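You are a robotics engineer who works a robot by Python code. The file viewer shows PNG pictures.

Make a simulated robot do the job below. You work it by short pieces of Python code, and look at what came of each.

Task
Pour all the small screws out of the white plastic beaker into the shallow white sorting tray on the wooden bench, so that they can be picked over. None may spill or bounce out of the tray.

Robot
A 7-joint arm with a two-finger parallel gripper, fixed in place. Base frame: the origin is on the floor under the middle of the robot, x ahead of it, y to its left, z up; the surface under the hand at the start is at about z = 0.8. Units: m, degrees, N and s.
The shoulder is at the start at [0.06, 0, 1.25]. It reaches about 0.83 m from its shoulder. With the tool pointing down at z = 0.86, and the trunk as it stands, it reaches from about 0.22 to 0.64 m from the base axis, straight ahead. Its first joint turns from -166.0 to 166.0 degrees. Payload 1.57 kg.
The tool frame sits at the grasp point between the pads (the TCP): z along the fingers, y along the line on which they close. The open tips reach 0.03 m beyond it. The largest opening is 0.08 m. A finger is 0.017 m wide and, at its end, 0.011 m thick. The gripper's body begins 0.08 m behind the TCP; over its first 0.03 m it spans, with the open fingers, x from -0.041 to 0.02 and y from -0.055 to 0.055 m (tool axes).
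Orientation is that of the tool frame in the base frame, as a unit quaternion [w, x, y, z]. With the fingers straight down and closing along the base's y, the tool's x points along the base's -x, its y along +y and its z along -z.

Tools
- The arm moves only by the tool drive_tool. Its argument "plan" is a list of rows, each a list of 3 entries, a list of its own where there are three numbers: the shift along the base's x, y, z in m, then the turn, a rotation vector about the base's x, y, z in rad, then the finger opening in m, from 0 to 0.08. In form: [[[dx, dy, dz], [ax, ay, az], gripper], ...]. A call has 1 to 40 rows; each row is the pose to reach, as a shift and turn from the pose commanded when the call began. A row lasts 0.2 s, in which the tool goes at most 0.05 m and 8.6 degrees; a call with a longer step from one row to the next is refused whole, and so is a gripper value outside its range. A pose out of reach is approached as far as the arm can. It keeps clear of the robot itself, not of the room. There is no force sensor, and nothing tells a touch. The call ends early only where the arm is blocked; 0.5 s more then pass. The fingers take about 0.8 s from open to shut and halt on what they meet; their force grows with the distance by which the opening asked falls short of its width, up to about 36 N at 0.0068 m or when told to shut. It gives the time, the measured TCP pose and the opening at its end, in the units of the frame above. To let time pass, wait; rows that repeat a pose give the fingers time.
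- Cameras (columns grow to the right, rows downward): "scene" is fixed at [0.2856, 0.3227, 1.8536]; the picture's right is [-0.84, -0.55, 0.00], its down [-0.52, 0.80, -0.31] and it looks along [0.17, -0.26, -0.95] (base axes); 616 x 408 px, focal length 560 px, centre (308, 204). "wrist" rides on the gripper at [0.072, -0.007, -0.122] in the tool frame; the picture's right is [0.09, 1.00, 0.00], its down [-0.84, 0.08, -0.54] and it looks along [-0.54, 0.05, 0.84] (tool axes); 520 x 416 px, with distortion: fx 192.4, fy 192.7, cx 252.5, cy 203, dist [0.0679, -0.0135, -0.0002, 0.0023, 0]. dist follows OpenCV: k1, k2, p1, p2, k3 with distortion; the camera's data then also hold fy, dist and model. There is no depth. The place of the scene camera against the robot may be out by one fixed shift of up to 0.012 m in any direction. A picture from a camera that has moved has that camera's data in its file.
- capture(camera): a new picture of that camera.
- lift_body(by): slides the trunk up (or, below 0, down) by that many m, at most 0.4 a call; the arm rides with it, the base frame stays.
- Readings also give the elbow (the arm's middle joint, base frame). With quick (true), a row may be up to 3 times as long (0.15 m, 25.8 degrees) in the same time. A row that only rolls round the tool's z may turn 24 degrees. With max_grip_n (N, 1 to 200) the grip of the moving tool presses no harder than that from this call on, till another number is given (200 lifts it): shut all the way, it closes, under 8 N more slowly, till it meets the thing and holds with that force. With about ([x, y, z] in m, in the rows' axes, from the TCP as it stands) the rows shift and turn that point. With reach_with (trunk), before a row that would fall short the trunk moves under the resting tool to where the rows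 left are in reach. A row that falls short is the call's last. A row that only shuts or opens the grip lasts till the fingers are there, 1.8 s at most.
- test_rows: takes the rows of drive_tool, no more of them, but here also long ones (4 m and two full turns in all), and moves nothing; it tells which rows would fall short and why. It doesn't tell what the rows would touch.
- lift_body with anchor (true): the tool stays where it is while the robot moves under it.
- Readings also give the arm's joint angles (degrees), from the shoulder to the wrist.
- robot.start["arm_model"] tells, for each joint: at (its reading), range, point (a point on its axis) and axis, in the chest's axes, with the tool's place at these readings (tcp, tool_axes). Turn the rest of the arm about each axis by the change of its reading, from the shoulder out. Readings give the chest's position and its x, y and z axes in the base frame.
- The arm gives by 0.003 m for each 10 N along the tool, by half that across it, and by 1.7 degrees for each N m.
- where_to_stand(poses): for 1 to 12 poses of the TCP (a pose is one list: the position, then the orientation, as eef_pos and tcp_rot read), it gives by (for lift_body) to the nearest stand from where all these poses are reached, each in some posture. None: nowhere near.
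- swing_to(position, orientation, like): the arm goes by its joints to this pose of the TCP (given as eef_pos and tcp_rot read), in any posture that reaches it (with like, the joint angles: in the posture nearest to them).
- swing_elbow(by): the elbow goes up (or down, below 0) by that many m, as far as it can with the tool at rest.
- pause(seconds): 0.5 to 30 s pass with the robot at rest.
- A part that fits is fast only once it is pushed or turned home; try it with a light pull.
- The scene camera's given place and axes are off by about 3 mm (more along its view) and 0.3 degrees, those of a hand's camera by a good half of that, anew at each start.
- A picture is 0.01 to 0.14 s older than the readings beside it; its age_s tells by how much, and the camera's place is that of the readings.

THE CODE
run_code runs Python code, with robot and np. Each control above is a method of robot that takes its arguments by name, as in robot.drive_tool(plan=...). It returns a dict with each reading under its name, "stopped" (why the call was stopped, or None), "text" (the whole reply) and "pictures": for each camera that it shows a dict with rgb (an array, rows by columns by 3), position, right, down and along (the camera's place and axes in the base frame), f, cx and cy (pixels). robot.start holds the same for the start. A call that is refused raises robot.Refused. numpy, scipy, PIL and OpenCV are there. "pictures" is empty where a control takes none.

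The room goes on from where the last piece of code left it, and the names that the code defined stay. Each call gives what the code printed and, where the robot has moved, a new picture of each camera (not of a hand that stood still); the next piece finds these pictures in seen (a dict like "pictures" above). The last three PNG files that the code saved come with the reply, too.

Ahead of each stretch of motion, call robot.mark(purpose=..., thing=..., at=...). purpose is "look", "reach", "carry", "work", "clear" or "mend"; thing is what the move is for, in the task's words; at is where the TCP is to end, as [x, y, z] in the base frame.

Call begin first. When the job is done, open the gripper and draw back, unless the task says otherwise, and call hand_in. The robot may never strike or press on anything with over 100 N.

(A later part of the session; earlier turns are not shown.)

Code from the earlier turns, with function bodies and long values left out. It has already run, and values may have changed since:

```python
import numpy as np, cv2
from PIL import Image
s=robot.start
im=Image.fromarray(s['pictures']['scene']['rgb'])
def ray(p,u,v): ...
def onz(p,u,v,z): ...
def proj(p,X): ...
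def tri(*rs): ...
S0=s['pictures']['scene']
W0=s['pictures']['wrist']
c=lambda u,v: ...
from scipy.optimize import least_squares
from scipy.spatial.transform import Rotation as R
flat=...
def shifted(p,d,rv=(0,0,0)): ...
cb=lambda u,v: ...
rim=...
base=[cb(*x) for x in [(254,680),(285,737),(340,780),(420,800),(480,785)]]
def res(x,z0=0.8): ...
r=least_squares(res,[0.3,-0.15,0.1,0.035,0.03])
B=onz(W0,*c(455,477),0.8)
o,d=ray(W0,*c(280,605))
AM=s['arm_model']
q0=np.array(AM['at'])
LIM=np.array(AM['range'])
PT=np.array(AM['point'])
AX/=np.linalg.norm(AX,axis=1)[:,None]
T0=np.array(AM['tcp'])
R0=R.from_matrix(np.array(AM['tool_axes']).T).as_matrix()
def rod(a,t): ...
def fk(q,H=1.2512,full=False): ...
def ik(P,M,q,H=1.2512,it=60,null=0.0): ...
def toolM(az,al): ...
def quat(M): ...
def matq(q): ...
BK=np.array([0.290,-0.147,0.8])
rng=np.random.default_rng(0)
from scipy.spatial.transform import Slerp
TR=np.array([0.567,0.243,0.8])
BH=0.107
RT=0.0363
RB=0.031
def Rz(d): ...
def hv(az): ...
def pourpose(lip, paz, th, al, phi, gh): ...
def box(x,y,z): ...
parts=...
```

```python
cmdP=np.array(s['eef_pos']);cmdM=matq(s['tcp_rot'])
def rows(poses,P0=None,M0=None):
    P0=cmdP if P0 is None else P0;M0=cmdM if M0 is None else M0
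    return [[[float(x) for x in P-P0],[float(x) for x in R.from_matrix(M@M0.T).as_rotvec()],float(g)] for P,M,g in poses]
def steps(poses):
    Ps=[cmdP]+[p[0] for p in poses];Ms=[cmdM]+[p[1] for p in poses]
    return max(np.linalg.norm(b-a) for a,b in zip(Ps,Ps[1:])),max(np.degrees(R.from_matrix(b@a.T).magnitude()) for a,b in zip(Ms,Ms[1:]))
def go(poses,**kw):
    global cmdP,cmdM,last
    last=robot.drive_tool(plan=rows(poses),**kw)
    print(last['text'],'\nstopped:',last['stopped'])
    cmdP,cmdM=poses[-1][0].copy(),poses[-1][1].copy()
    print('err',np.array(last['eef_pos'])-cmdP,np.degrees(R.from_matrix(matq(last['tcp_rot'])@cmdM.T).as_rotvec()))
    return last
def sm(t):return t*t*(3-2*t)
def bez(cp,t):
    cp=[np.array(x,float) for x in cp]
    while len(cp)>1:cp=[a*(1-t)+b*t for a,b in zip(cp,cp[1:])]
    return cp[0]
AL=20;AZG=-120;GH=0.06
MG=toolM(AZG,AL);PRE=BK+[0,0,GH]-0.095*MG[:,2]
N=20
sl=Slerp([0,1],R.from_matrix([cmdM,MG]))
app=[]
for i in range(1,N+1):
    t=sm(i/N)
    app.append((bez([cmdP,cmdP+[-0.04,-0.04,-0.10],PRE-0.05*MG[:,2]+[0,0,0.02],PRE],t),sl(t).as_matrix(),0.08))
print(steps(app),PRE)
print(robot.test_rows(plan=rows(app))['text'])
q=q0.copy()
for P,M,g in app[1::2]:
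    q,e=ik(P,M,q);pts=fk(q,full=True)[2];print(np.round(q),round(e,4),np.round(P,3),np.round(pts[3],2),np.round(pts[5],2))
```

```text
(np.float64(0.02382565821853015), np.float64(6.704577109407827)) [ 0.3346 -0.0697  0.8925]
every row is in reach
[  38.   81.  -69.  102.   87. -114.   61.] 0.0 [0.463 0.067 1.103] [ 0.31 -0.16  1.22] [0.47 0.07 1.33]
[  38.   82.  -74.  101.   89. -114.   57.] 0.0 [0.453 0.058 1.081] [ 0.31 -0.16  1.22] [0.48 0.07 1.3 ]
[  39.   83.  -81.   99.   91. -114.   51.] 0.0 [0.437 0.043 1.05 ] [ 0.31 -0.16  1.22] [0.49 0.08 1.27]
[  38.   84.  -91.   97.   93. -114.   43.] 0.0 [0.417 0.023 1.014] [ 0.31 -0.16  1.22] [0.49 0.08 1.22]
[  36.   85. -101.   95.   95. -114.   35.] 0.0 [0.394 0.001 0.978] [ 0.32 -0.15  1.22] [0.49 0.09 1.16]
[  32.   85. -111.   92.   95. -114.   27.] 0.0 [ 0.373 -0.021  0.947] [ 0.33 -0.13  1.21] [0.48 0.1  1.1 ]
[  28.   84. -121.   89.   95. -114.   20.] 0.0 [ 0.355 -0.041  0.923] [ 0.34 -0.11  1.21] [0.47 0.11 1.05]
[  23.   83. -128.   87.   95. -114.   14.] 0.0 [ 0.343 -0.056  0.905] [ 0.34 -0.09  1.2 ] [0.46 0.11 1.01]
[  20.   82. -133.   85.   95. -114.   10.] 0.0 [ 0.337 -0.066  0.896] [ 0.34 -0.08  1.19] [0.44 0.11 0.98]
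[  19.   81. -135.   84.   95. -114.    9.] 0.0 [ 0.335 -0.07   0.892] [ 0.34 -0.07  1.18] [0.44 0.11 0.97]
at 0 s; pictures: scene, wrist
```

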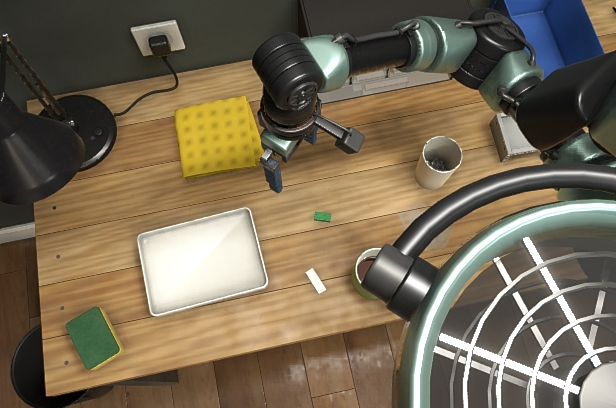

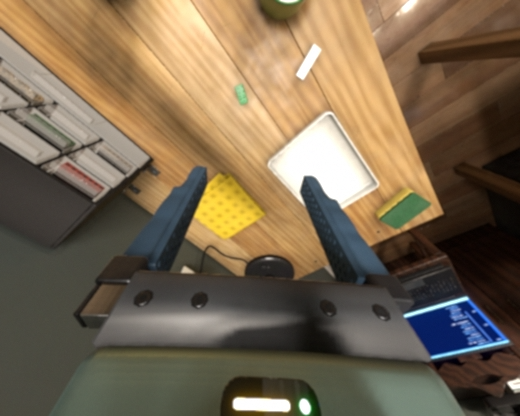

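```python
G=BK+[0,0,GH]
chain=app[3::4]+[(G,MG,0.08),(G+[0.01,0.02,0.06],MG,0.0),(np.array([0.42,0.02,0.94]),toolM(-90,AL),0.0),(np.array([0.52,0.17,0.93]),toolM(-58,AL),0.0)]
for th,lz in((25,.135),(50,.10),(70,.065),(90,.033),(105,.018),(120,.018),(135,.025)):
    P,M,T=pourpose(TR+[0,0.015,lz],-83,th,AL,33,GH);chain.append((P,M,0.0))
print(robot.test_rows(plan=rows(chain))['text'])
q=q0.copy()
for P,M,g in chain:
    q,e=ik(P,M,q);pts=fk(q,full=True)[2];print(np.round(q),round(e,4),np.round(P,3),np.round(pts[3],2),np.round(pts[5],2))
```

```text
every row is in reach
[  38.   82.  -74.  101.   89. -114.   57.] 0.0 [0.453 0.058 1.081] [ 0.31 -0.16  1.22] [0.48 0.07 1.3 ]
[  38.   84.  -91.   97.   93. -114.   43.] 0.0 [0.417 0.023 1.014] [ 0.31 -0.16  1.22] [0.49 0.08 1.22]
[  32.   85. -111.   92.   95. -114.   27.] 0.0 [ 0.373 -0.021  0.947] [ 0.33 -0.13  1.21] [0.48 0.1  1.1 ]
[  23.   83. -128.   87.   95. -114.   14.] 0.0 [ 0.343 -0.056  0.905] [ 0.34 -0.09  1.2 ] [0.46 0.11 1.01]
[  19.   81. -135.   84.   95. -114.    9.] 0.0 [ 0.335 -0.07   0.892] [ 0.34 -0.07  1.18] [0.44 0.11 0.97]
[  35.   76. -138.   92.   80. -114.    9.] 0.0 [ 0.29  -0.147  0.86 ] [ 0.31 -0.15  1.16] [0.4  0.04 0.94]
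[  32.   87. -136.  100.   92. -114.   12.] 0.0 [ 0.3   -0.127  0.92 ] [ 0.33 -0.14  1.21] [0.41 0.06 1.  ]
[  -1.   90. -136.   84.   88. -114.   -6.] 0.0 [0.42 0.02 0.94] [0.36 0.03 1.23] [0.42 0.23 1.02]
[ -20.   82. -130.   60.   60. -108.  -35.] 0.0 [0.52 0.17 0.93] [0.33 0.12 1.19] [0.41 0.35 1.01]
[ -35.   75. -112.   28.   55.  -85.  -46.] 0.0 [0.561 0.31  0.908] [0.28 0.19 1.16] [0.43 0.42 1.05]
[ -13.   80. -108.   61.   54.  -75.  -27.] 0.0 [0.56  0.317 0.898] [0.34 0.09 1.19] [0.44 0.36 1.08]
[   1.   78. -107.   75.   50.  -60.  -19.] 0.0 [0.56  0.314 0.883] [0.35 0.02 1.18] [0.45 0.29 1.08]
[  15.   72. -106.   81.   45.  -42.  -15.] 0.0 [0.561 0.305 0.869] [ 0.34 -0.04  1.15] [0.46 0.21 1.05]
[  24.   67. -107.   82.   47.  -25.  -18.] 0.0 [0.563 0.294 0.865] [ 0.32 -0.08  1.13] [0.46 0.16 1.02]
[  28.   69. -115.   80.   62.   -4.  -23.] 0.0 [0.564 0.28  0.873] [ 0.32 -0.1   1.13] [0.47 0.11 0.99]
[  25.   75. -129.   75.   67.   24.  -11.] 0.0 [0.566 0.266 0.884] [ 0.33 -0.1   1.16] [0.47 0.07 0.95]
at 0 s; pictures: scene, wrist
```

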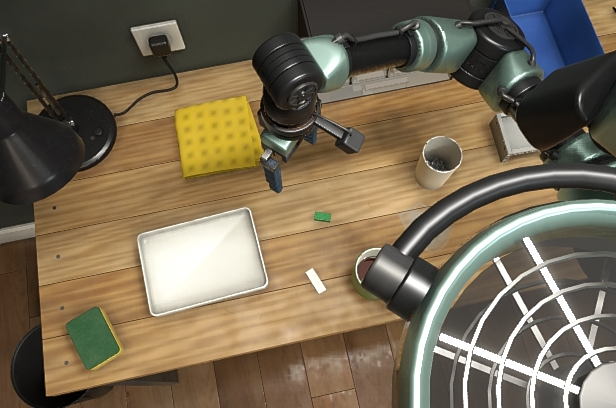

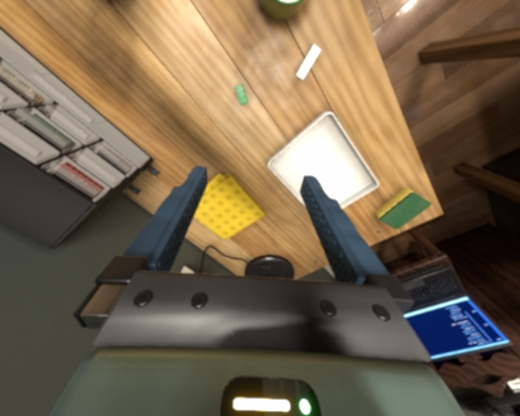

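```python
robot.mark(purpose="reach",thing="white plastic beaker",at=[float(x) for x in PRE])
go(app)
```

```text
t: 4.3
eef_pos: [0.3342, -0.0696, 0.8926]
tcp_rot: [-0.498, -0.409, 0.709, -0.287]
finger_gap: 0.0798
joint angles: [18.4, 81.2, -135.4, 83.5, 95.5, -113.6, 8.5]
elbow: [0.3462, -0.0718, 1.1864]
joints allow a turn about the tool's z of: [160.0, -180.0]
trunk travel left (down, up): [-0.625, 0.365]
chest position: [0.0004, 0.0003, 1.2537]
chest axes: [[1.0, 0.0, 0.0001], [0.0, 1.0, 0.0001], [-0.0001, -0.0001, 1.0]] 
stopped: None
err [-0.0004  0.0001  0.0001] [-0.1229  0.0973 -0.0574]
at 4 s; pictures: scene, wrist
```

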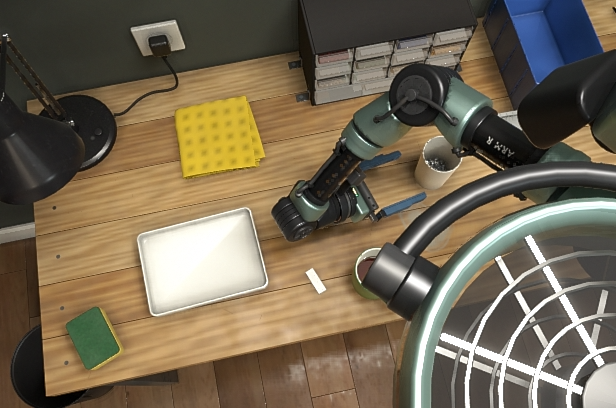

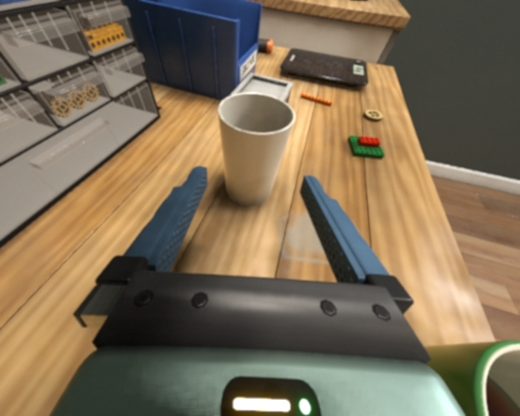

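```python
W1=seen['wrist'];S1=seen['scene']
def circ(cx,cy,z,r,n=60):
    t=np.linspace(0,2*np.pi,n);return np.c_[cx+r*np.cos(t),cy+r*np.sin(t),np.full(n,z)]
def show(p,box_,k,name,curves=()):
    a=np.array(Image.fromarray(p['rgb']).crop(box_).resize(((box_[2]-box_[0])*k,(box_[3]-box_[1])*k),Image.BICUBIC))
    for C in curves:
        for u,v in (proj(p,C)-box_[:2]+.5)*k-.5: cv2.circle(a,(int(round(u)),int(round(v))),1,(255,0,0),-1)
    Image.fromarray(a).save(name)
show(W1,(180,70,340,230),7,'w1.png',[circ(.29,-.147,.907,RT),circ(.29,-.147,.8,RB)])
show(W1,(0,0,520,416),3,'w1full.png')
show(S1,(250,0,500,260),5,'s1.png')
print({k:v for k,v in W1.items() if k!='rgb'})
```

```text
{'position': array([0.3852, 0.007 , 1.0024]), 'right': array([-0.8785,  0.47  ,  0.0864]), 'down': array([ 0.329,  0.726, -0.604]), 'along': array([-0.3465, -0.5021, -0.7924]), 'f': 192.4, 'cx': 252.5, 'cy': 203.0, 'fy': 192.7, 'dist': array([ 0.0679, -0.0135, -0.0002,  0.0023,  0.    ]), 'model': 'radial', 'age_s': 0.032}
at 4 s; pictures: w1.png, w1full.png, s1.png
```

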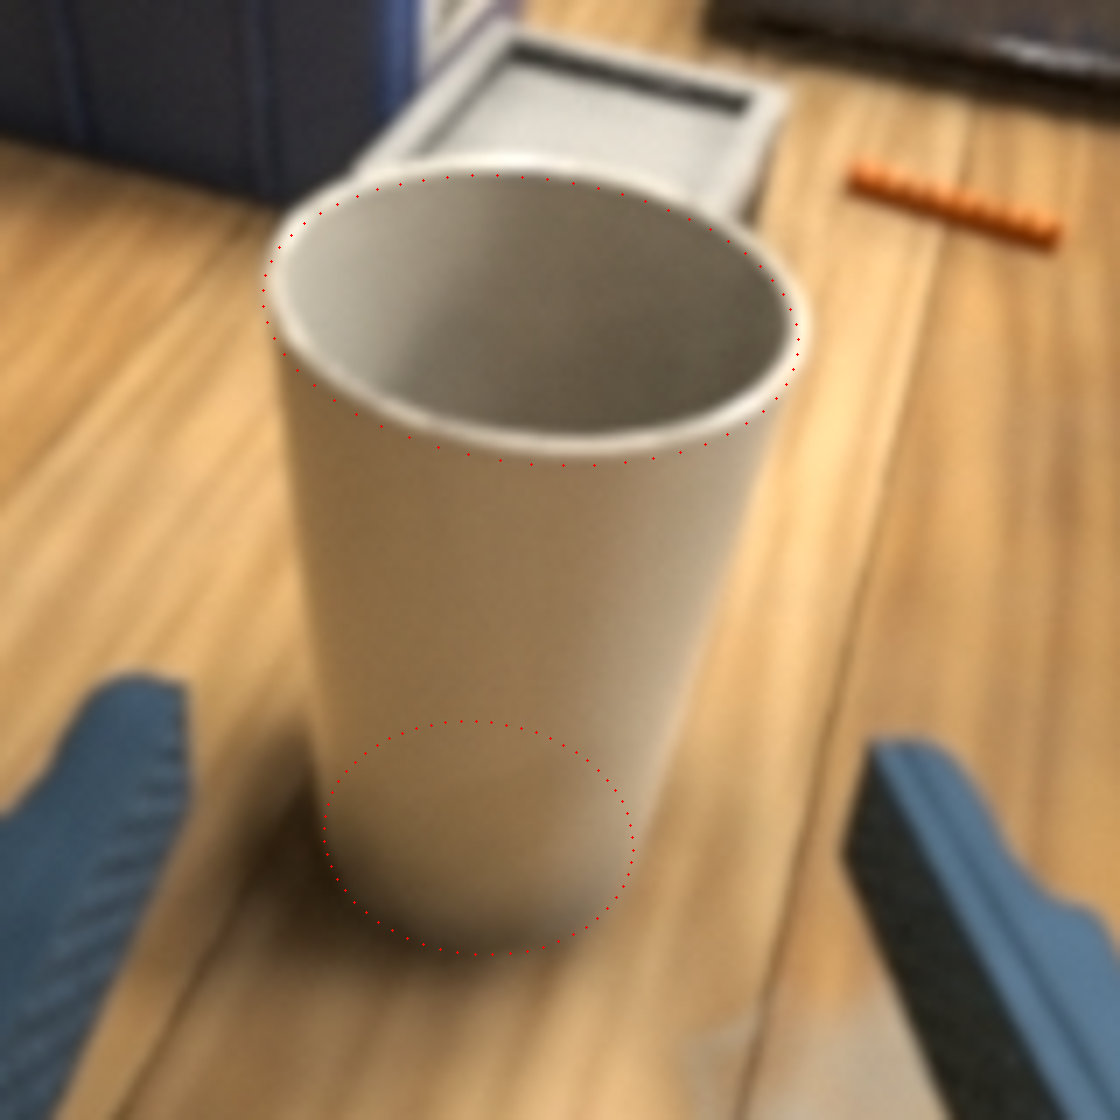

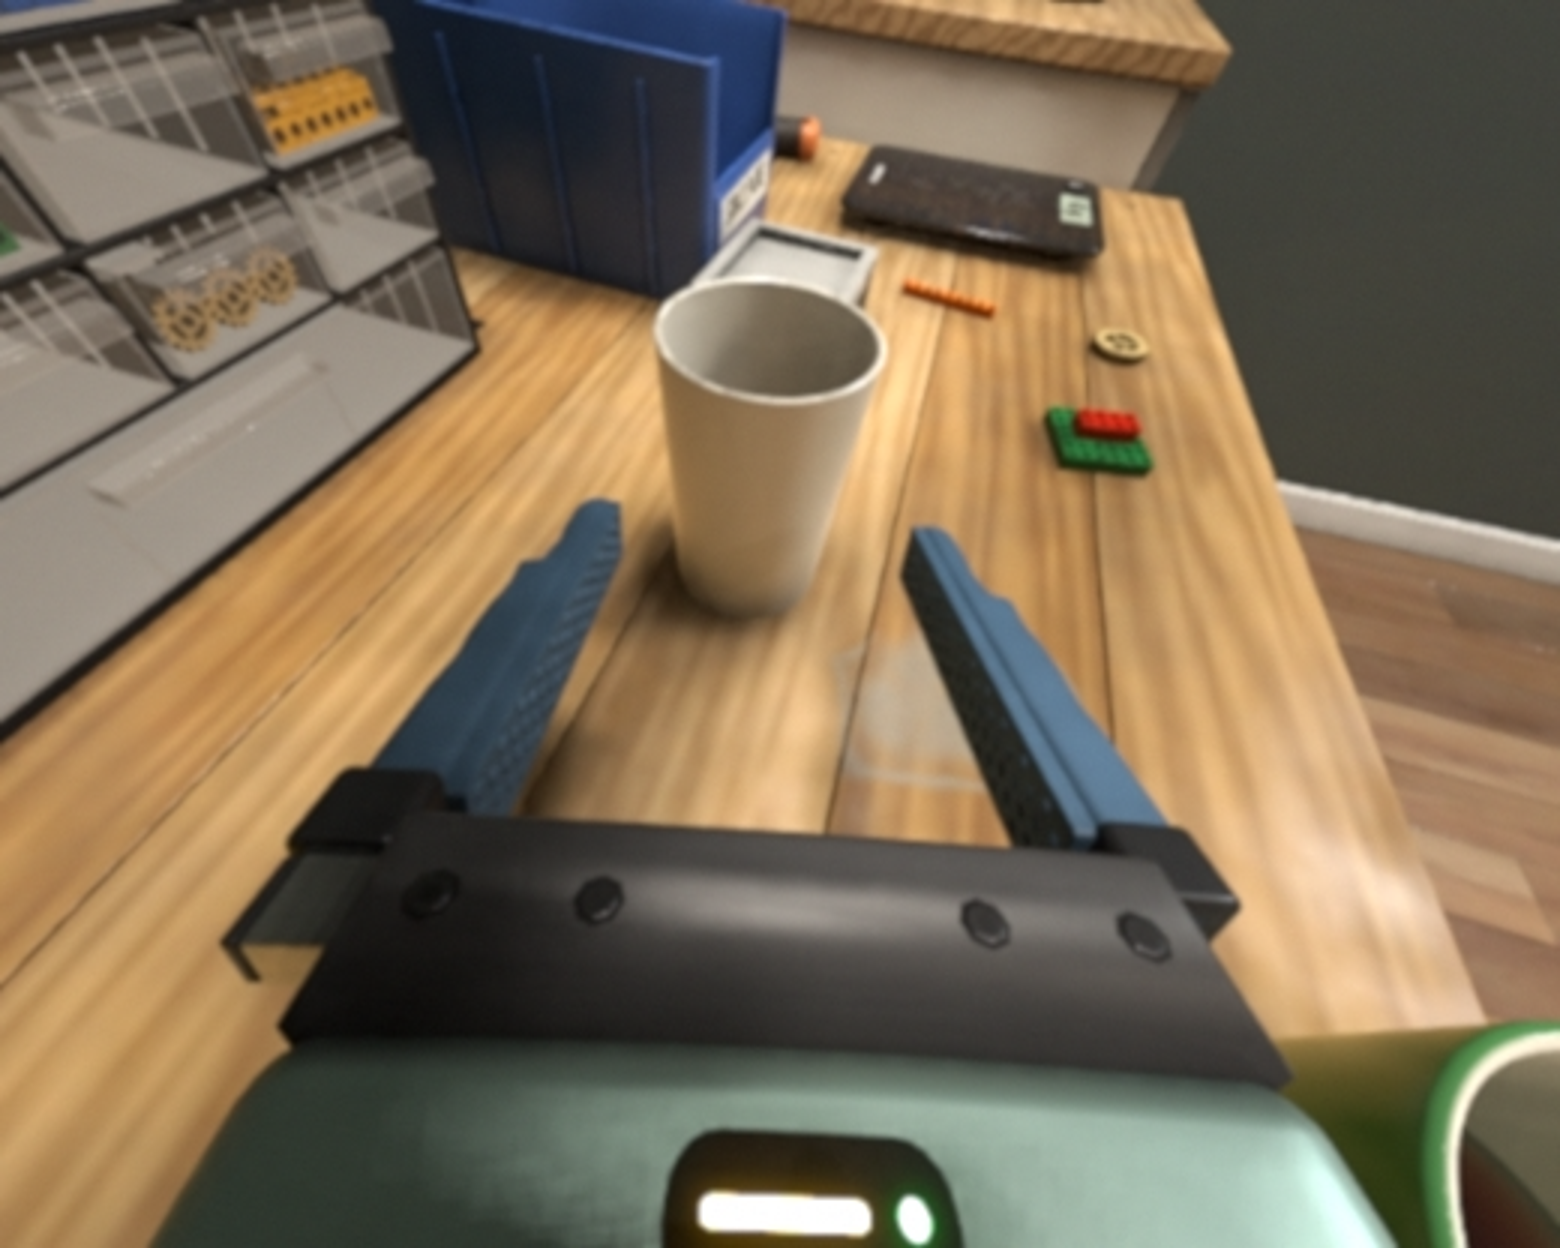

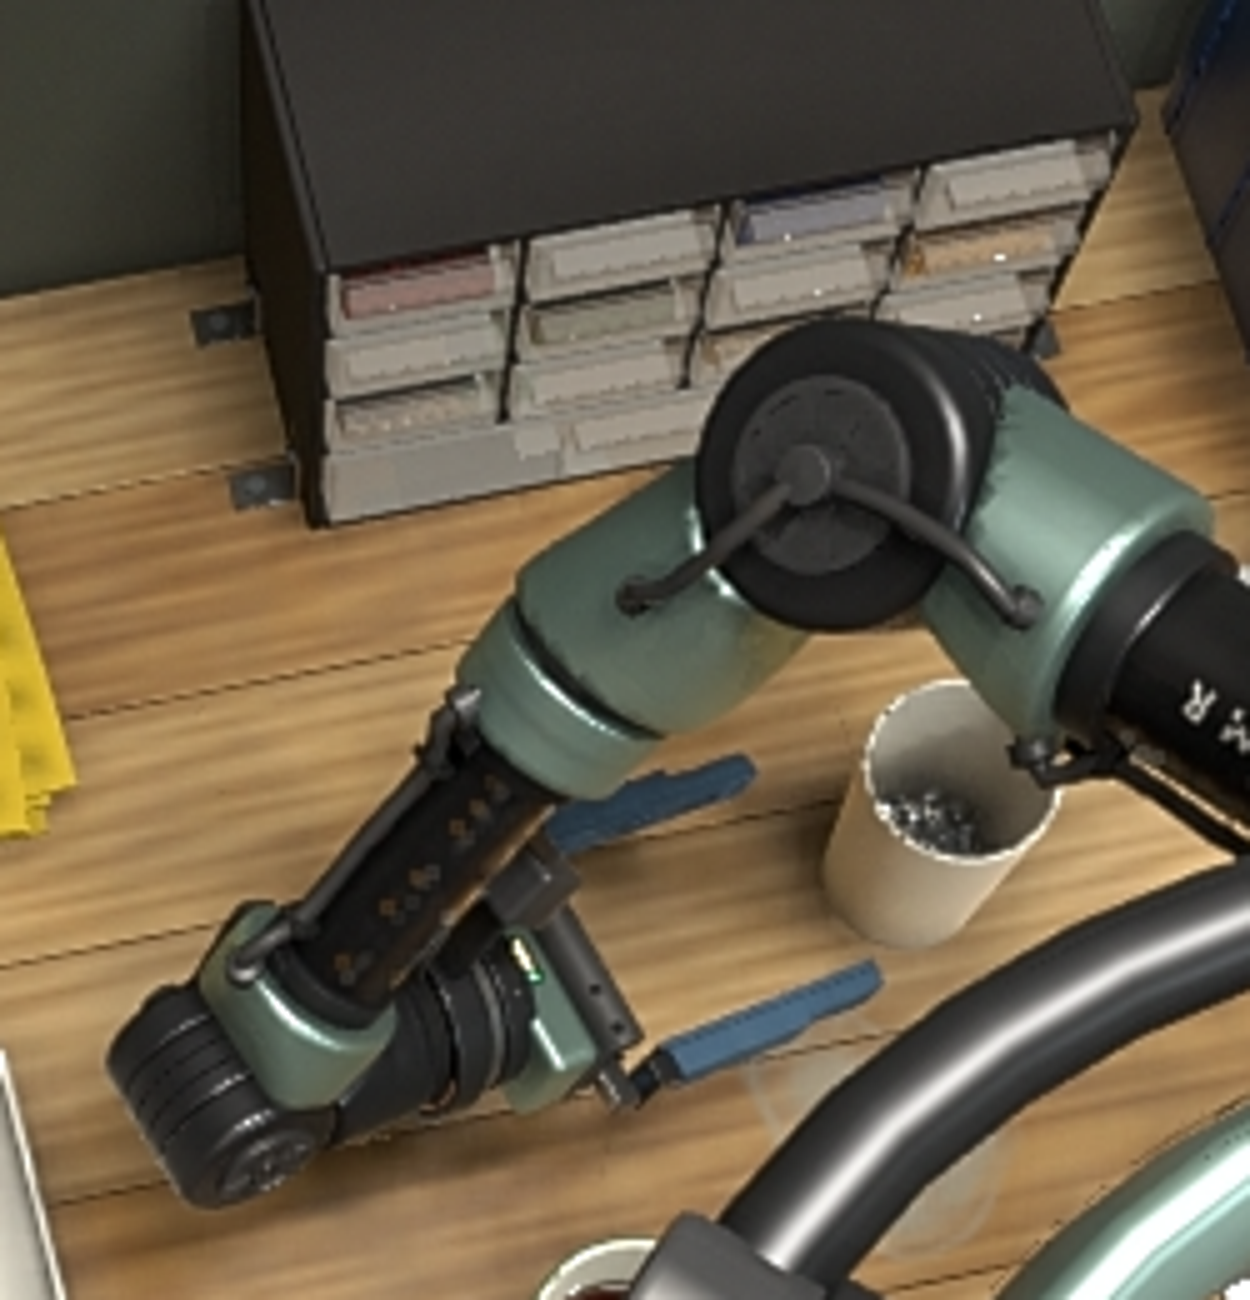

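```python
P1=np.array(last['eef_pos']);M1=cmdM
def totool(p,P,M):
    q=dict(p);q['position']=M.T@(np.array(p['position'])-P)
    for k in('right','down','along'):q[k]=M.T@np.array(p[k])
    return q
WT=totool(W1,P1,matq(last['tcp_rot']));print(WT['position'],WT['right'],WT['down'],WT['along'])
c7=lambda u,v:(180+(u+.5)/7-.5,70+(v+.5)/7-.5)
pairs={'tip top':(c7(184,688),c7(872,745)),'tip low':(c7(190,800),c7(845,855)),'s in':(c(598,900),c(985,922)),'s out':(c(430,893),c(1143,937)),'front':(c(410,815),c(1160,865)),'back':(c(280,1027),c(1292,1080)),'root':(c(462,808),c(1082,845))}
for k,(a,b) in pairs.items():
    o,d1=ray(WT,*a);o,d2=ray(WT,*b)
    d1=d1/np.hypot(d1[0],d1[2]);d2=d2/np.hypot(d2[0],d2[2])
    w=d2[1]-d1[1];m=(d1+d2)/2
    sc=0.08/w if 'tip' in k else (0.02-o[0])/m[0] if k!='root' else (0.0085-o[0])/m[0]
    print(k,'ang diff',np.degrees(np.arctan2(d1[0],d1[2])-np.arctan2(d2[0],d2[2])).round(2),'mid',o+sc*m,'width',sc*w)
# scene view of finger tips
c5=lambda u,v:(250+(u+.5)/5-.5,(v+.5)/5-.5)
for sg,a in((-1,(755,768)),(1,(880,972))):
    X=P1+M1@np.array([0,sg*0.0455,0.03]);print(X,onz(S1,*c5(*a),X[2])-X)
rimw=[c7(*x) for x in [(266,275),(290,215),(360,175),(500,152),(640,170),(750,228),(810,320),(785,390),(700,437),(570,454),(420,432),(310,365)]]
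basew=[c7(*x) for x in [(325,860),(380,925),(480,955),(570,935),(625,885)]]
def res2(x):
    cx,cy,z0,h,rt,rb,dx,dy,dz=x;S=shifted(S0,np.array([dx,dy,dz]))
    r=[(np.linalg.norm(onz(S,*p,z0+h)[:2]-[cx,cy])-rt)/.0007 for p in rim]+[(np.linalg.norm(onz(S,*p,z0)[:2]-[cx,cy])-rb)/.001 for p in base]
    r+=[(np.linalg.norm(onz(W1,*p,z0+h)[:2]-[cx,cy])-rt)/.0007 for p in rimw]+[(np.linalg.norm(onz(W1,*p,z0)[:2]-[cx,cy])-rb)/.002 for p in basew]
    for a,b,hh in flat: r+=list((onz(S,*c(*a),z0+hh)-onz(W0,*c(*b),z0+hh))[:2]/.004)
    r+=[dx/.01,dy/.01,dz/.008]
    return r
r=least_squares(res2,[.29,-.147,.8,.107,.036,.031,-.01,.005,0]);print(r.x,np.round(r.fun,1))
```

```text
[ 0.0721 -0.0057 -0.1237] [0.0922 0.9958 0.002 ] [-0.8374  0.0786 -0.541 ] [-0.5389  0.0481  0.841 ]
tip top ang diff -0.09 mid [0.0088 0.0023 0.0218] width 0.08
tip low ang diff 0.04 mid [-0.0056  0.0024  0.0216] width 0.08
s in ang diff -0.13 mid [ 0.02    0.0022 -0.093 ] width 0.03577506597970267
s out ang diff 0.08 mid [ 0.02    0.0022 -0.093 ] width 0.06500790394037109
front ang diff 0.13 mid [ 0.02    0.0025 -0.0852] width 0.07690595383997327
back ang diff 0.11 mid [ 0.02    0.0022 -0.1031] width 0.07595655246020938
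root ang diff -0.26 mid [ 0.0085  0.0026 -0.0751] width 0.07947098241258801
[ 0.3595 -0.1168  0.8823] [ 0.0085 -0.0063  0.    ]
[ 0.2807 -0.0713  0.8823] [ 0.0081 -0.0065  0.    ]
[ 0.2923 -0.1418  0.8053  0.1073  0.0361  0.03   -0.0087  0.0026 -0.0106] [-0.3 -0.9 -0.2  0.3  0.4 -0.6 -0.2 -0.4 -0.2  0.6 -0.  -0.6  0.5 -0.1
 -0.3  0.2 -0.  -1.1 -0.3 -0.5  0.8  2.1 -0.5 -1.1 -0.2  0.3  0.8  1.9
 -0.   0.6  0.1 -0.3 -0.6 -0.3  0.8 -0.3 -0.1 -0.5  0.4 -0.2  0.   0.2
  0.7  0.6  0.1  0.6  0.2  0.6 -0.9  0.3 -1.3]
at 4 s; pictures: none, as the robot has not moved
```

```python
BK=np.array([0.2935,-0.145,0.802]);G=np.array([0.2935,-0.145,0.856])
N=9
ins=[(bez([cmdP,G-0.055*MG[:,2],G],sm(i/N)),MG,0.08) for i in range(1,N+1)]
print(steps(ins));t=robot.test_rows(plan=rows(ins))['text'];print(t)
for z in (0.89,0.9):print('mug rim',onz(W1,*c(1430,1170),z),onz(W1,*c(1500,1030),z))
if 'every row' in t:
    robot.mark(purpose="reach",thing="white plastic beaker",at=[float(x) for x in G])
    go(ins+[(G,MG,0.08),(G,MG,0.0)],max_grip_n=22)
```

```text
(np.float64(0.015559665888670672), np.float64(5.721302561157535e-15))
every row is in reach
mug rim [0.2954 0.0658 0.89  ] [0.2658 0.0624 0.89  ]
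mug rim [0.3033 0.0605 0.9   ] [0.2764 0.0574 0.9   ]
t: 7.1
eef_pos: [0.2936, -0.1454, 0.8542]
tcp_rot: [-0.497, -0.41, 0.708, -0.288]
finger_gap: 0.066
joint angles: [28.2, 80.5, -144.2, 90.1, 88.4, -105.8, 9.3]
elbow: [0.3269, -0.1236, 1.1773]
joints allow a turn about the tool's z of: [160.0, -180.0]
trunk travel left (down, up): [-0.625, 0.365]
chest position: [-0.0013, -0.0002, 1.2501]
chest axes: [[1.0, 0.0, 0.0], [0.0, 1.0, 0.0], [0.0, 0.0, 1.0]] 
stopped: None
err [ 0.0001 -0.0004 -0.0018] [-0.1332  0.0589  0.1607]
at 7 s; pictures: scene, wrist
```

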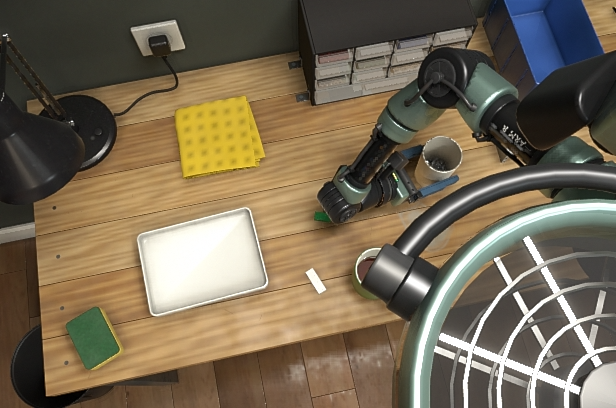

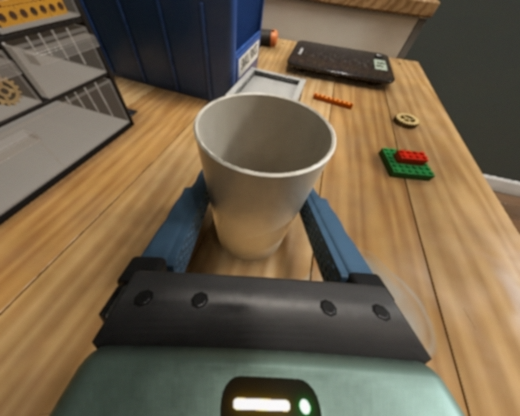

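```python
W2=seen['wrist'];S2=seen['scene'];P2=np.array(last['eef_pos']);M2=matq(last['tcp_rot'])
def fixw(p,M):return shifted(p,M@np.array([0,-0.0023,0.002]))
W2f=fixw(W2,M2);W1f=fixw(W1,M1);W0f=fixw(W0,matq(s['tcp_rot']))
show(W2f,(175,75,355,275),6,'w2.png',[circ(.2935,-.145,.910,RT),circ(.2935,-.145,.802,.030)])
show(W2f,(0,0,520,416),3,'w2full.png')
show(W0f,(255,100,395,220),8,'w0tray.png')
```

```text
at 7 s; pictures: w2.png, w2full.png, w0tray.png
```

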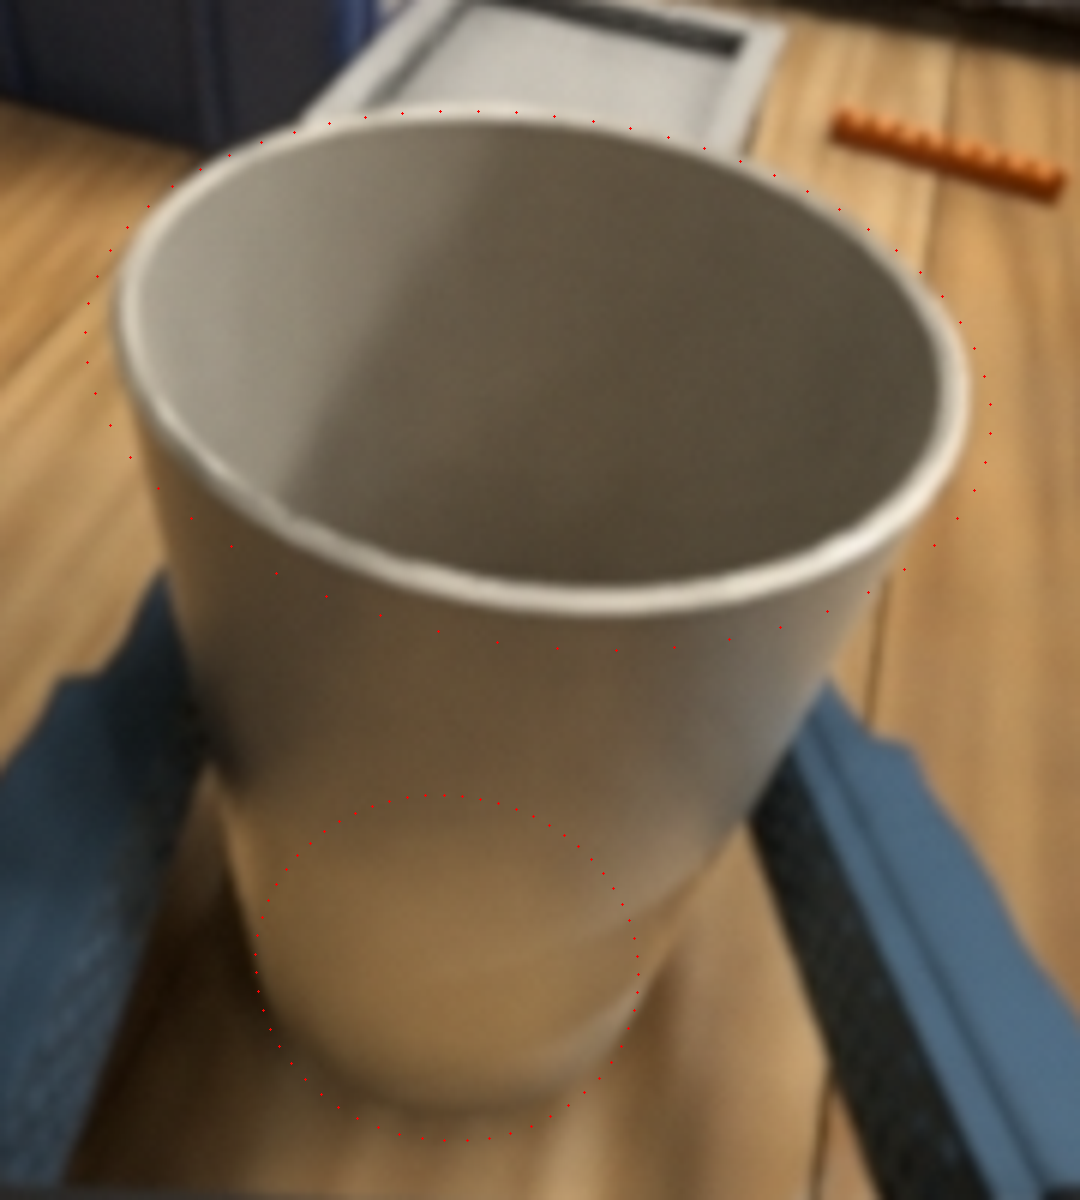

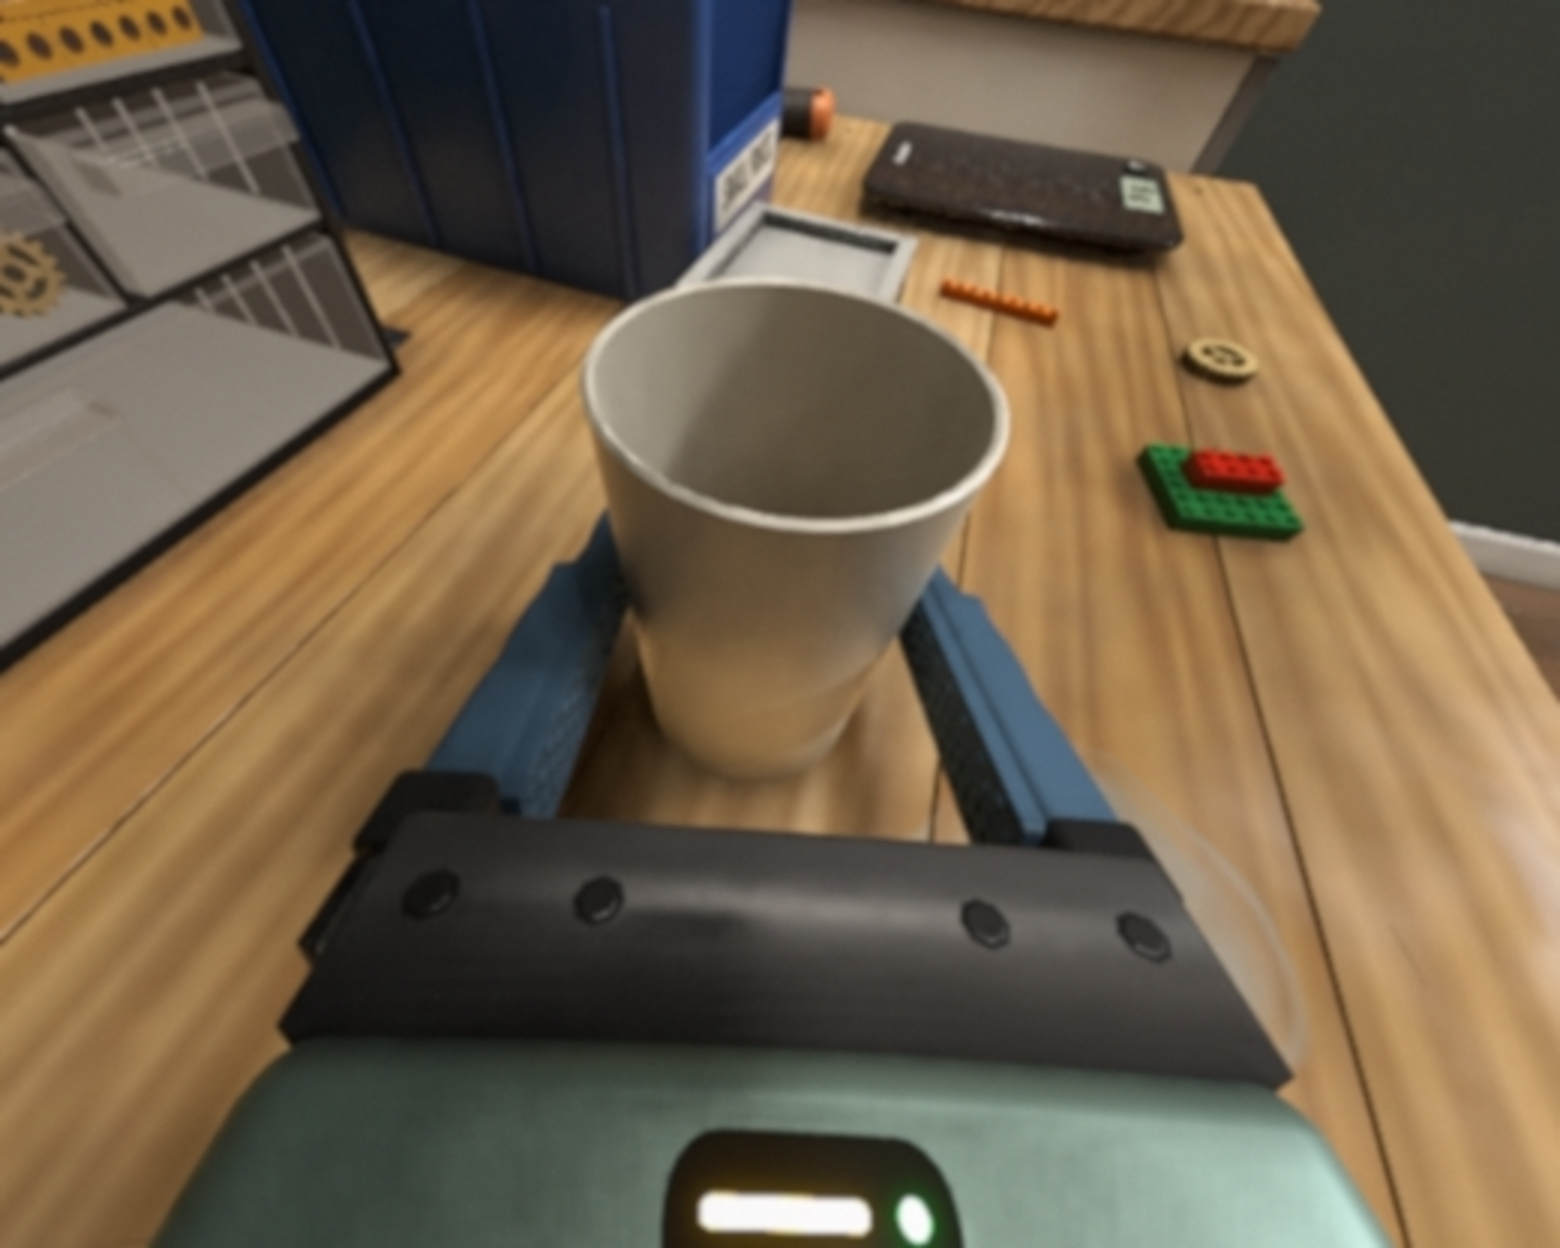

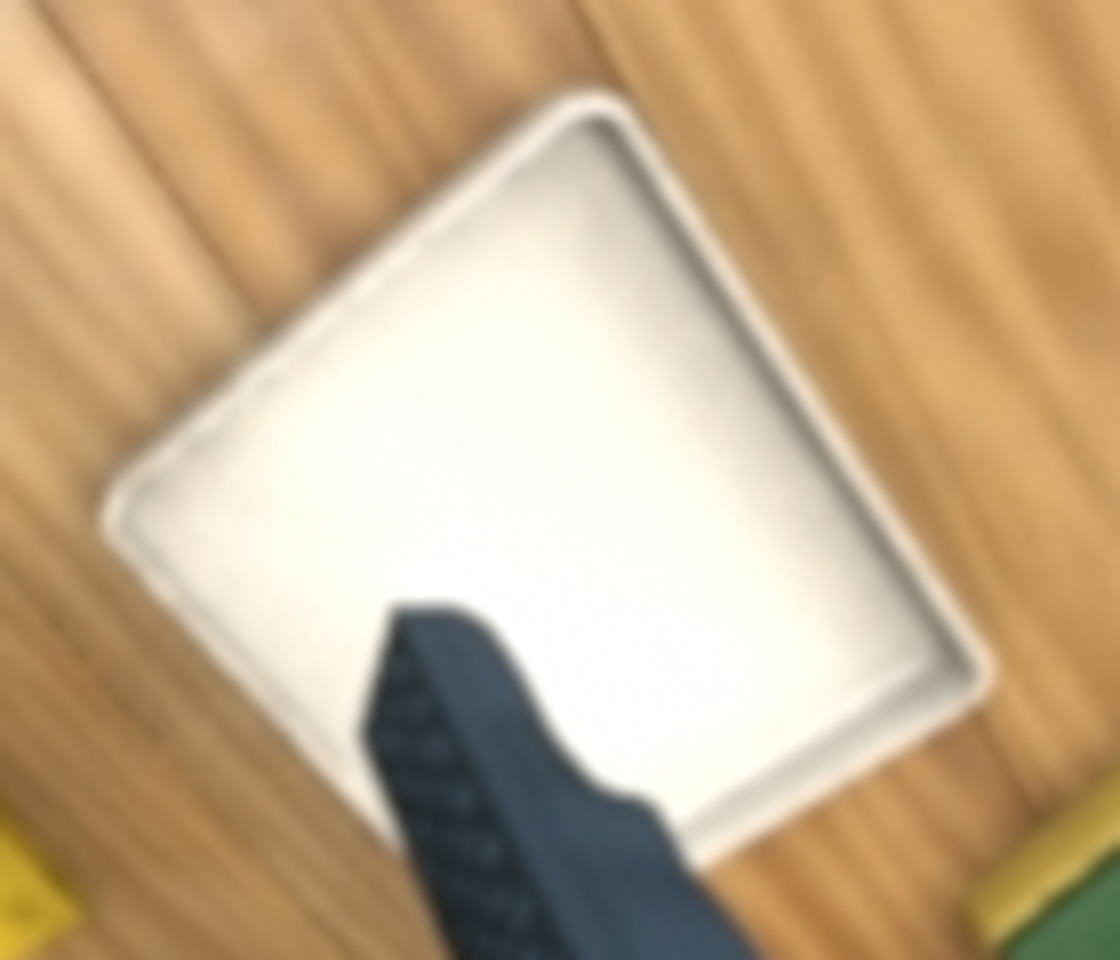

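```python
c6=lambda u,v:(175+(u+.5)/6-.5,75+(v+.5)/6-.5)
rim2=[c6(*x) for x in [(119,305),(160,205),(270,135),(470,101),(680,137),(860,218),(968,385),(930,500),(800,583),(610,617),(410,590),(250,515),(150,415)]]
base2=[c6(*x) for x in [(275,1020),(350,1085),(460,1112),(560,1090),(625,1020)]]
c8s=lambda u,v:(125+(u+.5)/8-.5,195+(v+.5)/8-.5)
c8w=lambda u,v:(255+(u+.5)/8-.5,100+(v+.5)/8-.5)
# tray rim centre lines: edge id 0:+v(far long) 1:-u(short right) 2:-v(near long) 3:+u
trS={0:[(200,292),(550,198),(900,110)],1:[(1018,190),(1072,410),(1128,630)],2:[(330,947),(700,845),(1050,748)],3:[(112,410),(155,650),(197,880)]}
trW={0:[(160,578),(260,690),(360,800)],1:[(190,432),(350,285),(520,140)],2:[(660,175),(800,385),(950,610)],3:[(940,722),(830,785),(730,840)]}
common=[((478,352),(399,372),0),((1120,342),(1221,356),.004),((1150,472),(1298,537),0.0),((1062,468),(1172,527),0),((1183,199),(1255,185),0),((662,301),(630,302),0)]
M0s=matq(s['tcp_rot'])
def unpack(x):
    wt,wr,st,sr=x[:3],x[3:6],x[6:9],x[9:12]
    f=lambda p,M:shifted(p,M@wt,M@wr)
    return f(W0,M0s),f(W1,M1),f(W2,M2),shifted(S0,st,sr),f
def res3(x):
    A,B,C,S,f=unpack(x);z0,cx,cy,h,rt,rb,c2x,c2y,tx,ty,ya,L,Wd,th=x[12:]
    r=list((x[:3]-[0,-.0023,0])/[.002,.0003,.002])+list(x[3:6]/.003)+list(x[6:9]/.008)+list(x[9:12]/.005)
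    cr=lambda cam,pts,z,ce,rr,sg:[(np.linalg.norm(onz(cam,*p,z)[:2]-ce)-rr)/sg for p in pts]
    r+=cr(S,rim,z0+h,[cx,cy],rt+.0006,.0007)+cr(S,base,z0,[cx,cy],rb,.001)+cr(B,rimw,z0+h,[cx,cy],rt+.0005,.0008)+cr(B,basew,z0,[cx,cy],rb,.002)
    r+=cr(C,rim2,z0+h,[c2x,c2y],rt+.0002,.0005)+cr(C,base2,z0,[c2x,c2y],rb,.0015)+[(c2x-cx)/.001,(c2y-cy)/.001]
    for a,b,hh in flat: r+=list((onz(S,*c(*a),z0+hh)-onz(A,*c(*b),z0+hh))[:2]/.003)
    for a,b,hh in common:
        X=onz(C,*c(*b),z0+hh);r+=list((proj(B,X)[0]-c(*a))/0.8)
    X=onz(S,*c(1355,238),z0);r+=list((X-onz(C,*c(399,372),z0))[:2]/.005)
    for sg,a in((-1,(755,768)),(1,(880,972))):
        X=P1+M1@np.array([0,sg*0.0455,0.028]);r+=list((proj(S,X)[0]-c5(*a))/1.0)
    u=hv(ya);v=hv(ya-90)
    for cam,tr,cc in((S,trS,c8s),(A,trW,c8w)):
        for k,pts in tr.items():
            for p in pts:
                d=onz(cam,*cc(*p),z0+th)-[tx,ty,0]
                r.append([d@v-Wd/2,-d@u-L/2,-d@v-Wd/2,d@u-L/2][k]/.0015)
    return np.array(r)
x0=np.r_[0,-.0023,0,0,0,0,-.008,.005,0,0,0,0,.802,.2935,-.145,.107,.036,.03,.2935,-.145,.567,.243,46,.21,.15,.025]
r=least_squares(res3,x0,x_scale=np.r_[np.ones(22),100,1,1,1]);XF=r.x
sd=np.sqrt(np.diag(np.linalg.inv(r.jac.T@r.jac)))
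for n,a,b in zip('wx wy wz wrx wry wrz sx sy sz srx sry srz z0 cx cy h rt rb c2x c2y tx ty yaw L W th'.split(),XF,sd):print(n,round(a,4),round(b,4))
print(np.round(r.fun,1))
```

```text
wx -0.0018 0.0013
wy -0.0023 0.0003
wz -0.0002 0.0012
wrx 0.0006 0.0022
wry -0.0068 0.0018
wrz -0.0009 0.0023
sx -0.0063 0.0037
sy 0.003 0.0042
sz 0.0026 0.0041
srx 0.0039 0.0036
sry 0.0011 0.0035
srz -0.0033 0.0027
z0 0.797 0.0022
cx 0.2923 0.0007
cy -0.1464 0.0011
h 0.1097 0.0014
rt 0.0361 0.0003
rb 0.031 0.0006
c2x 0.292 0.0007
c2y -0.1465 0.001
tx 0.5718 0.0021
ty 0.2453 0.0017
yaw 48.1122 0.3508
L 0.2224 0.0017
W 0.16 0.0013
th 0.0202 0.0023
[-0.9  0.  -0.1  0.2 -2.3 -0.3 -0.8  0.4  0.3  0.8  0.2 -0.7 -0.  -0.6
 -0.1  0.3  0.3 -0.8 -0.3 -0.5 -0.2  0.6  0.1 -0.4  0.3 -0.2 -0.4 -0.
 -0.2 -0.3  0.4  0.1  1.2  2.5  0.4 -0.   0.5  0.6  0.8  1.8  0.4  0.7
  0.5  0.2 -0.1 -0.  -1.3 -0.3  0.2  0.8 -1.6  0.  -0.8 -0.5 -0.3  0.4
  0.5 -0.2 -1.   0.5 -0.2 -0.4  0.1  0.  -0.3 -0.1  0.5  0.1 -0.7 -0.2
  0.   0.3 -0.1  0.   0.4  0.3 -1.3  0.  -0.4  1.2  1.2 -0.6  0.3  0.5
  1.3  0.9 -0.4 -0.6 -1.5  1.4 -3.9 -1.2 -0.  -0.5 -1.   0.2 -1.2  0.2
  0.2  0.9  0.5 -0.6 -0.8 -0.7  0.6  0.3 -0.1 -0.5 -0.4 -0.3 -1.1 -0.5
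  0.  -0.2  1.2  1.1 -0.7 -0.2 -0.   1.1  0.6 -0.5]
at 7 s; pictures: none, as the robot has not moved
```

```python
_,_,_,SF,fW=unpack(XF)
TR=np.array([0.5718,0.2453,0]);TYAW=48.1;TL=0.2224;TW=0.160
ZB=0.800;ZF=0.804;ZR=0.824
UP=0.0525;DN=0.0575;FW=0.0015;RT=0.0361;RB=0.031
PAZ=-83;PHI=33
def ppose(lip,th,paz=None,phi=None):
    paz=PAZ if paz is None else paz;phi=PHI if phi is None else phi
    p=hv(paz);T=rod(np.cross([0,0,1.],p),np.radians(th))
    return lip+T@(-RT*p-np.array([0,0,UP])-FW*hv(paz+phi)),T@toolM(paz+phi,AL)
def dense(x,y,z,n=6):return box(np.linspace(*x,n),np.linspace(*y,n),np.linspace(*z,n))
Mu=toolM(0,AL)
bkpts=np.vstack([circ(FW,0,z,RB+(RT-RB)*(z+DN)/(UP+DN),48) for z in np.linspace(-DN,UP,23)])@Mu
rimT=circ(FW,0,UP,RT,72)@Mu
parts={'beaker':bkpts,'fing':np.vstack([dense((-.0085,.0085),(sg*.033,sg*.045),(0.03,0.0)) for sg in(1,-1)]+[dense((-.01,.01),(sg*.033,sg*.05),(0,-.08)) for sg in (1,-1)]),
'body':dense((-.041,.022),(-.06,.06),(-.08,-.15)),'cam':dense((.055,.095),(-.025,.012),(-.11,-.15)),'wrist':dense((-.05,.05),(-.05,.05),(-.15,-.27))}
def hmap(X):
    d=X-TR;a=np.abs(d@hv(TYAW))-TL/2;b=np.abs(d@hv(TYAW-90))-TW/2;m=np.maximum(a,b)
    h=np.where(m<-0.012,ZF,np.where(m<0.008,ZR,ZB))
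    h=np.where(np.linalg.norm(X[:,:2]-[0.275,0.10],axis=1)<0.055,0.90,h)
    return h
def clr(P,M):
    o={}
    for k,v in parts.items():
        X=v@M.T+P;o[k]=round(float((X[:,2]-hmap(X)).min()),3)
    return o
p=hv(PAZ)
PE,ME=ppose(TR-0.0*p+[0,0,0.892],58)
print(PE)
N=30;carry=[]
cp=[cmdP,cmdP+[0.0,0.0,0.09],np.array([0.42,-0.05,0.95]),np.array([0.53,0.12,0.935]),PE+[0,-0.05,0.03],PE]
for i in range(1,N+1):
    t=sm(i/N)*0.7+0.3*(i/N)**1.0 if False else sm(i/N)
    az=AZG+(PAZ+PHI-AZG)*sm(np.clip((t-0.08)/0.8,0,1));th=58*sm(np.clip((i/N-0.52)/0.48,0,1))
    T=rod(np.cross([0,0,1.],p),np.radians(th))
    carry.append((bez(cp,t),T@toolM(az,AL),0.0))
print(steps(carry));print(robot.test_rows(plan=rows(carry))['text'])
q=np.array(last['joint angles'])
for i,(P,M,g) in enumerate(carry):
    q,e=ik(P,M,q);pts=fk(q,full=True)[2]
    if i%2:print(np.round(q),round(e,4),np.round(P,3),np.round(pts[5],2),clr(P,M))
for th,b,lz in((58,0,.892),(70,0,.869),(80,0,.849),(90,0,.830),(100,0.003,.817),(110,0.01,.816),(120,.02,.818),(130,.03,.822),(140,.03,.83)):
    P,M=ppose(TR-b*p+[0,0,lz],th);q,e=ik(P,M,q);print(th,np.round(q),clr(P,M))
```

```text
[0.5632 0.309  0.8959]
(np.float64(0.03724528546515487), np.float64(6.543262017858037))
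every row is in reach
[  28.   82. -144.   91.   89. -106.    9.] 0.0 [ 0.294 -0.145  0.862] [0.4  0.04 0.94] {'beaker': 0.004, 'fing': 0.043, 'body': 0.05, 'cam': 0.151, 'wrist': 0.066}
[  28.   84. -144.   93.   91. -106.   10.] 0.0 [ 0.296 -0.143  0.876] [0.4  0.04 0.95] {'beaker': 0.018, 'fing': 0.058, 'body': 0.065, 'cam': 0.165, 'wrist': 0.08}
[  26.   88. -144.   95.   94. -106.    9.] 0.0 [ 0.306 -0.135  0.894] [0.41 0.05 0.97] {'beaker': 0.037, 'fing': 0.076, 'body': 0.083, 'cam': 0.184, 'wrist': 0.099}
[  21.   91. -143.   94.   97. -106.    7.] 0.0 [ 0.325 -0.117  0.912] [0.42 0.07 0.99] {'beaker': 0.054, 'fing': 0.094, 'body': 0.101, 'cam': 0.201, 'wrist': 0.116}
[  14.   93. -143.   92.   98. -107.    4.] 0.0 [ 0.356 -0.086  0.926] [0.43 0.11 1.  ] {'beaker': 0.068, 'fing': 0.107, 'body': 0.114, 'cam': 0.215, 'wrist': 0.13}
[   5.   94. -143.   87.   97. -107.   -2.] 0.0 [ 0.394 -0.042  0.934] [0.44 0.17 1.01] {'beaker': 0.076, 'fing': 0.116, 'body': 0.123, 'cam': 0.223, 'wrist': 0.138}
[  -5.   93. -143.   81.   92. -107.  -10.] 0.0 [0.437 0.014 0.937] [0.43 0.23 1.01] {'beaker': 0.079, 'fing': 0.118, 'body': 0.121, 'cam': 0.226, 'wrist': 0.117}
[ -14.   91. -143.   73.   85. -106.  -19.] 0.0 [0.477 0.076 0.935] [0.43 0.28 1.01] {'beaker': 0.077, 'fing': 0.117, 'body': 0.1, 'cam': 0.203, 'wrist': 0.116}
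[ -20.   90. -141.   66.   78. -101.  -27.] 0.0 [0.511 0.139 0.931] [0.42 0.32 1.02] {'beaker': 0.047, 'fing': 0.097, 'body': 0.101, 'cam': 0.201, 'wrist': 0.145}
[ -22.   91. -139.   63.   75.  -92.  -29.] 0.0 [0.536 0.195 0.924] [0.42 0.35 1.04] {'beaker': 0.057, 'fing': 0.073, 'body': 0.106, 'cam': 0.207, 'wrist': 0.155}
[ -23.   92. -138.   62.   76.  -81.  -28.] 0.0 [0.551 0.241 0.917] [0.42 0.36 1.06] {'beaker': 0.047, 'fing': 0.078, 'body': 0.125, 'cam': 0.206, 'wrist': 0.165}
[ -22.   94. -138.   62.   78.  -71.  -25.] 0.0 [0.559 0.274 0.909] [0.43 0.36 1.08] {'beaker': 0.036, 'fing': 0.064, 'body': 0.125, 'cam': 0.201, 'wrist': 0.175}
[ -20.   96. -137.   65.   79.  -62.  -20.] 0.0 [0.562 0.295 0.903] [0.44 0.34 1.09] {'beaker': 0.02, 'fing': 0.053, 'body': 0.126, 'cam': 0.2, 'wrist': 0.183}
[ -17.   97. -137.   68.   78.  -55.  -16.] 0.0 [0.563 0.306 0.898] [0.44 0.33 1.09] {'beaker': 0.014, 'fing': 0.046, 'body': 0.121, 'cam': 0.198, 'wrist': 0.186}
[ -16.   97. -137.   69.   78.  -52.  -14.] 0.0 [0.563 0.309 0.896] [0.45 0.32 1.09] {'beaker': 0.014, 'fing': 0.043, 'body': 0.118, 'cam': 0.194, 'wrist': 0.187}
58 [ -16.   97. -137.   69.   78.  -52.  -14.] {'beaker': 0.014, 'fing': 0.043, 'body': 0.118, 'cam': 0.194, 'wrist': 0.187}
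70 [  -9.   98. -137.   76.   71.  -40.   -4.] {'beaker': 0.012, 'fing': 0.028, 'body': 0.101, 'cam': 0.173, 'wrist': 0.167}
80 [  -4.   97. -137.   79.   61.  -30.    6.] {'beaker': 0.011, 'fing': 0.009, 'body': 0.085, 'cam': 0.147, 'wrist': 0.145}
90 [   2.   94. -136.   81.   46.  -22.   19.] {'beaker': 0.01, 'fing': -0.002, 'body': 0.071, 'cam': 0.115, 'wrist': 0.12}
100 [   9.   89. -133.   81.   26.  -15.   35.] {'beaker': 0.012, 'fing': -0.004, 'body': 0.065, 'cam': 0.075, 'wrist': 0.106}
110 [  17.   82. -127.   81.    8.   -9.   45.] {'beaker': 0.012, 'fing': 0.002, 'body': 0.066, 'cam': 0.056, 'wrist': 0.104}
120 [  24.   73. -119.   79.   -3.   -2.   47.] {'beaker': 0.014, 'fing': 0.01, 'body': 0.068, 'cam': 0.039, 'wrist': 0.089}
130 [  29.   63. -111.   76.   -8.    6.   45.] {'beaker': 0.018, 'fing': 0.023, 'body': 0.064, 'cam': 0.022, 'wrist': 0.073}
140 [  34.   55. -104.   72.   -9.   17.   41.] {'beaker': 0.026, 'fing': 0.039, 'body': 0.056, 'cam': 0.009, 'wrist': 0.065}
at 7 s; pictures: scene, wrist
```

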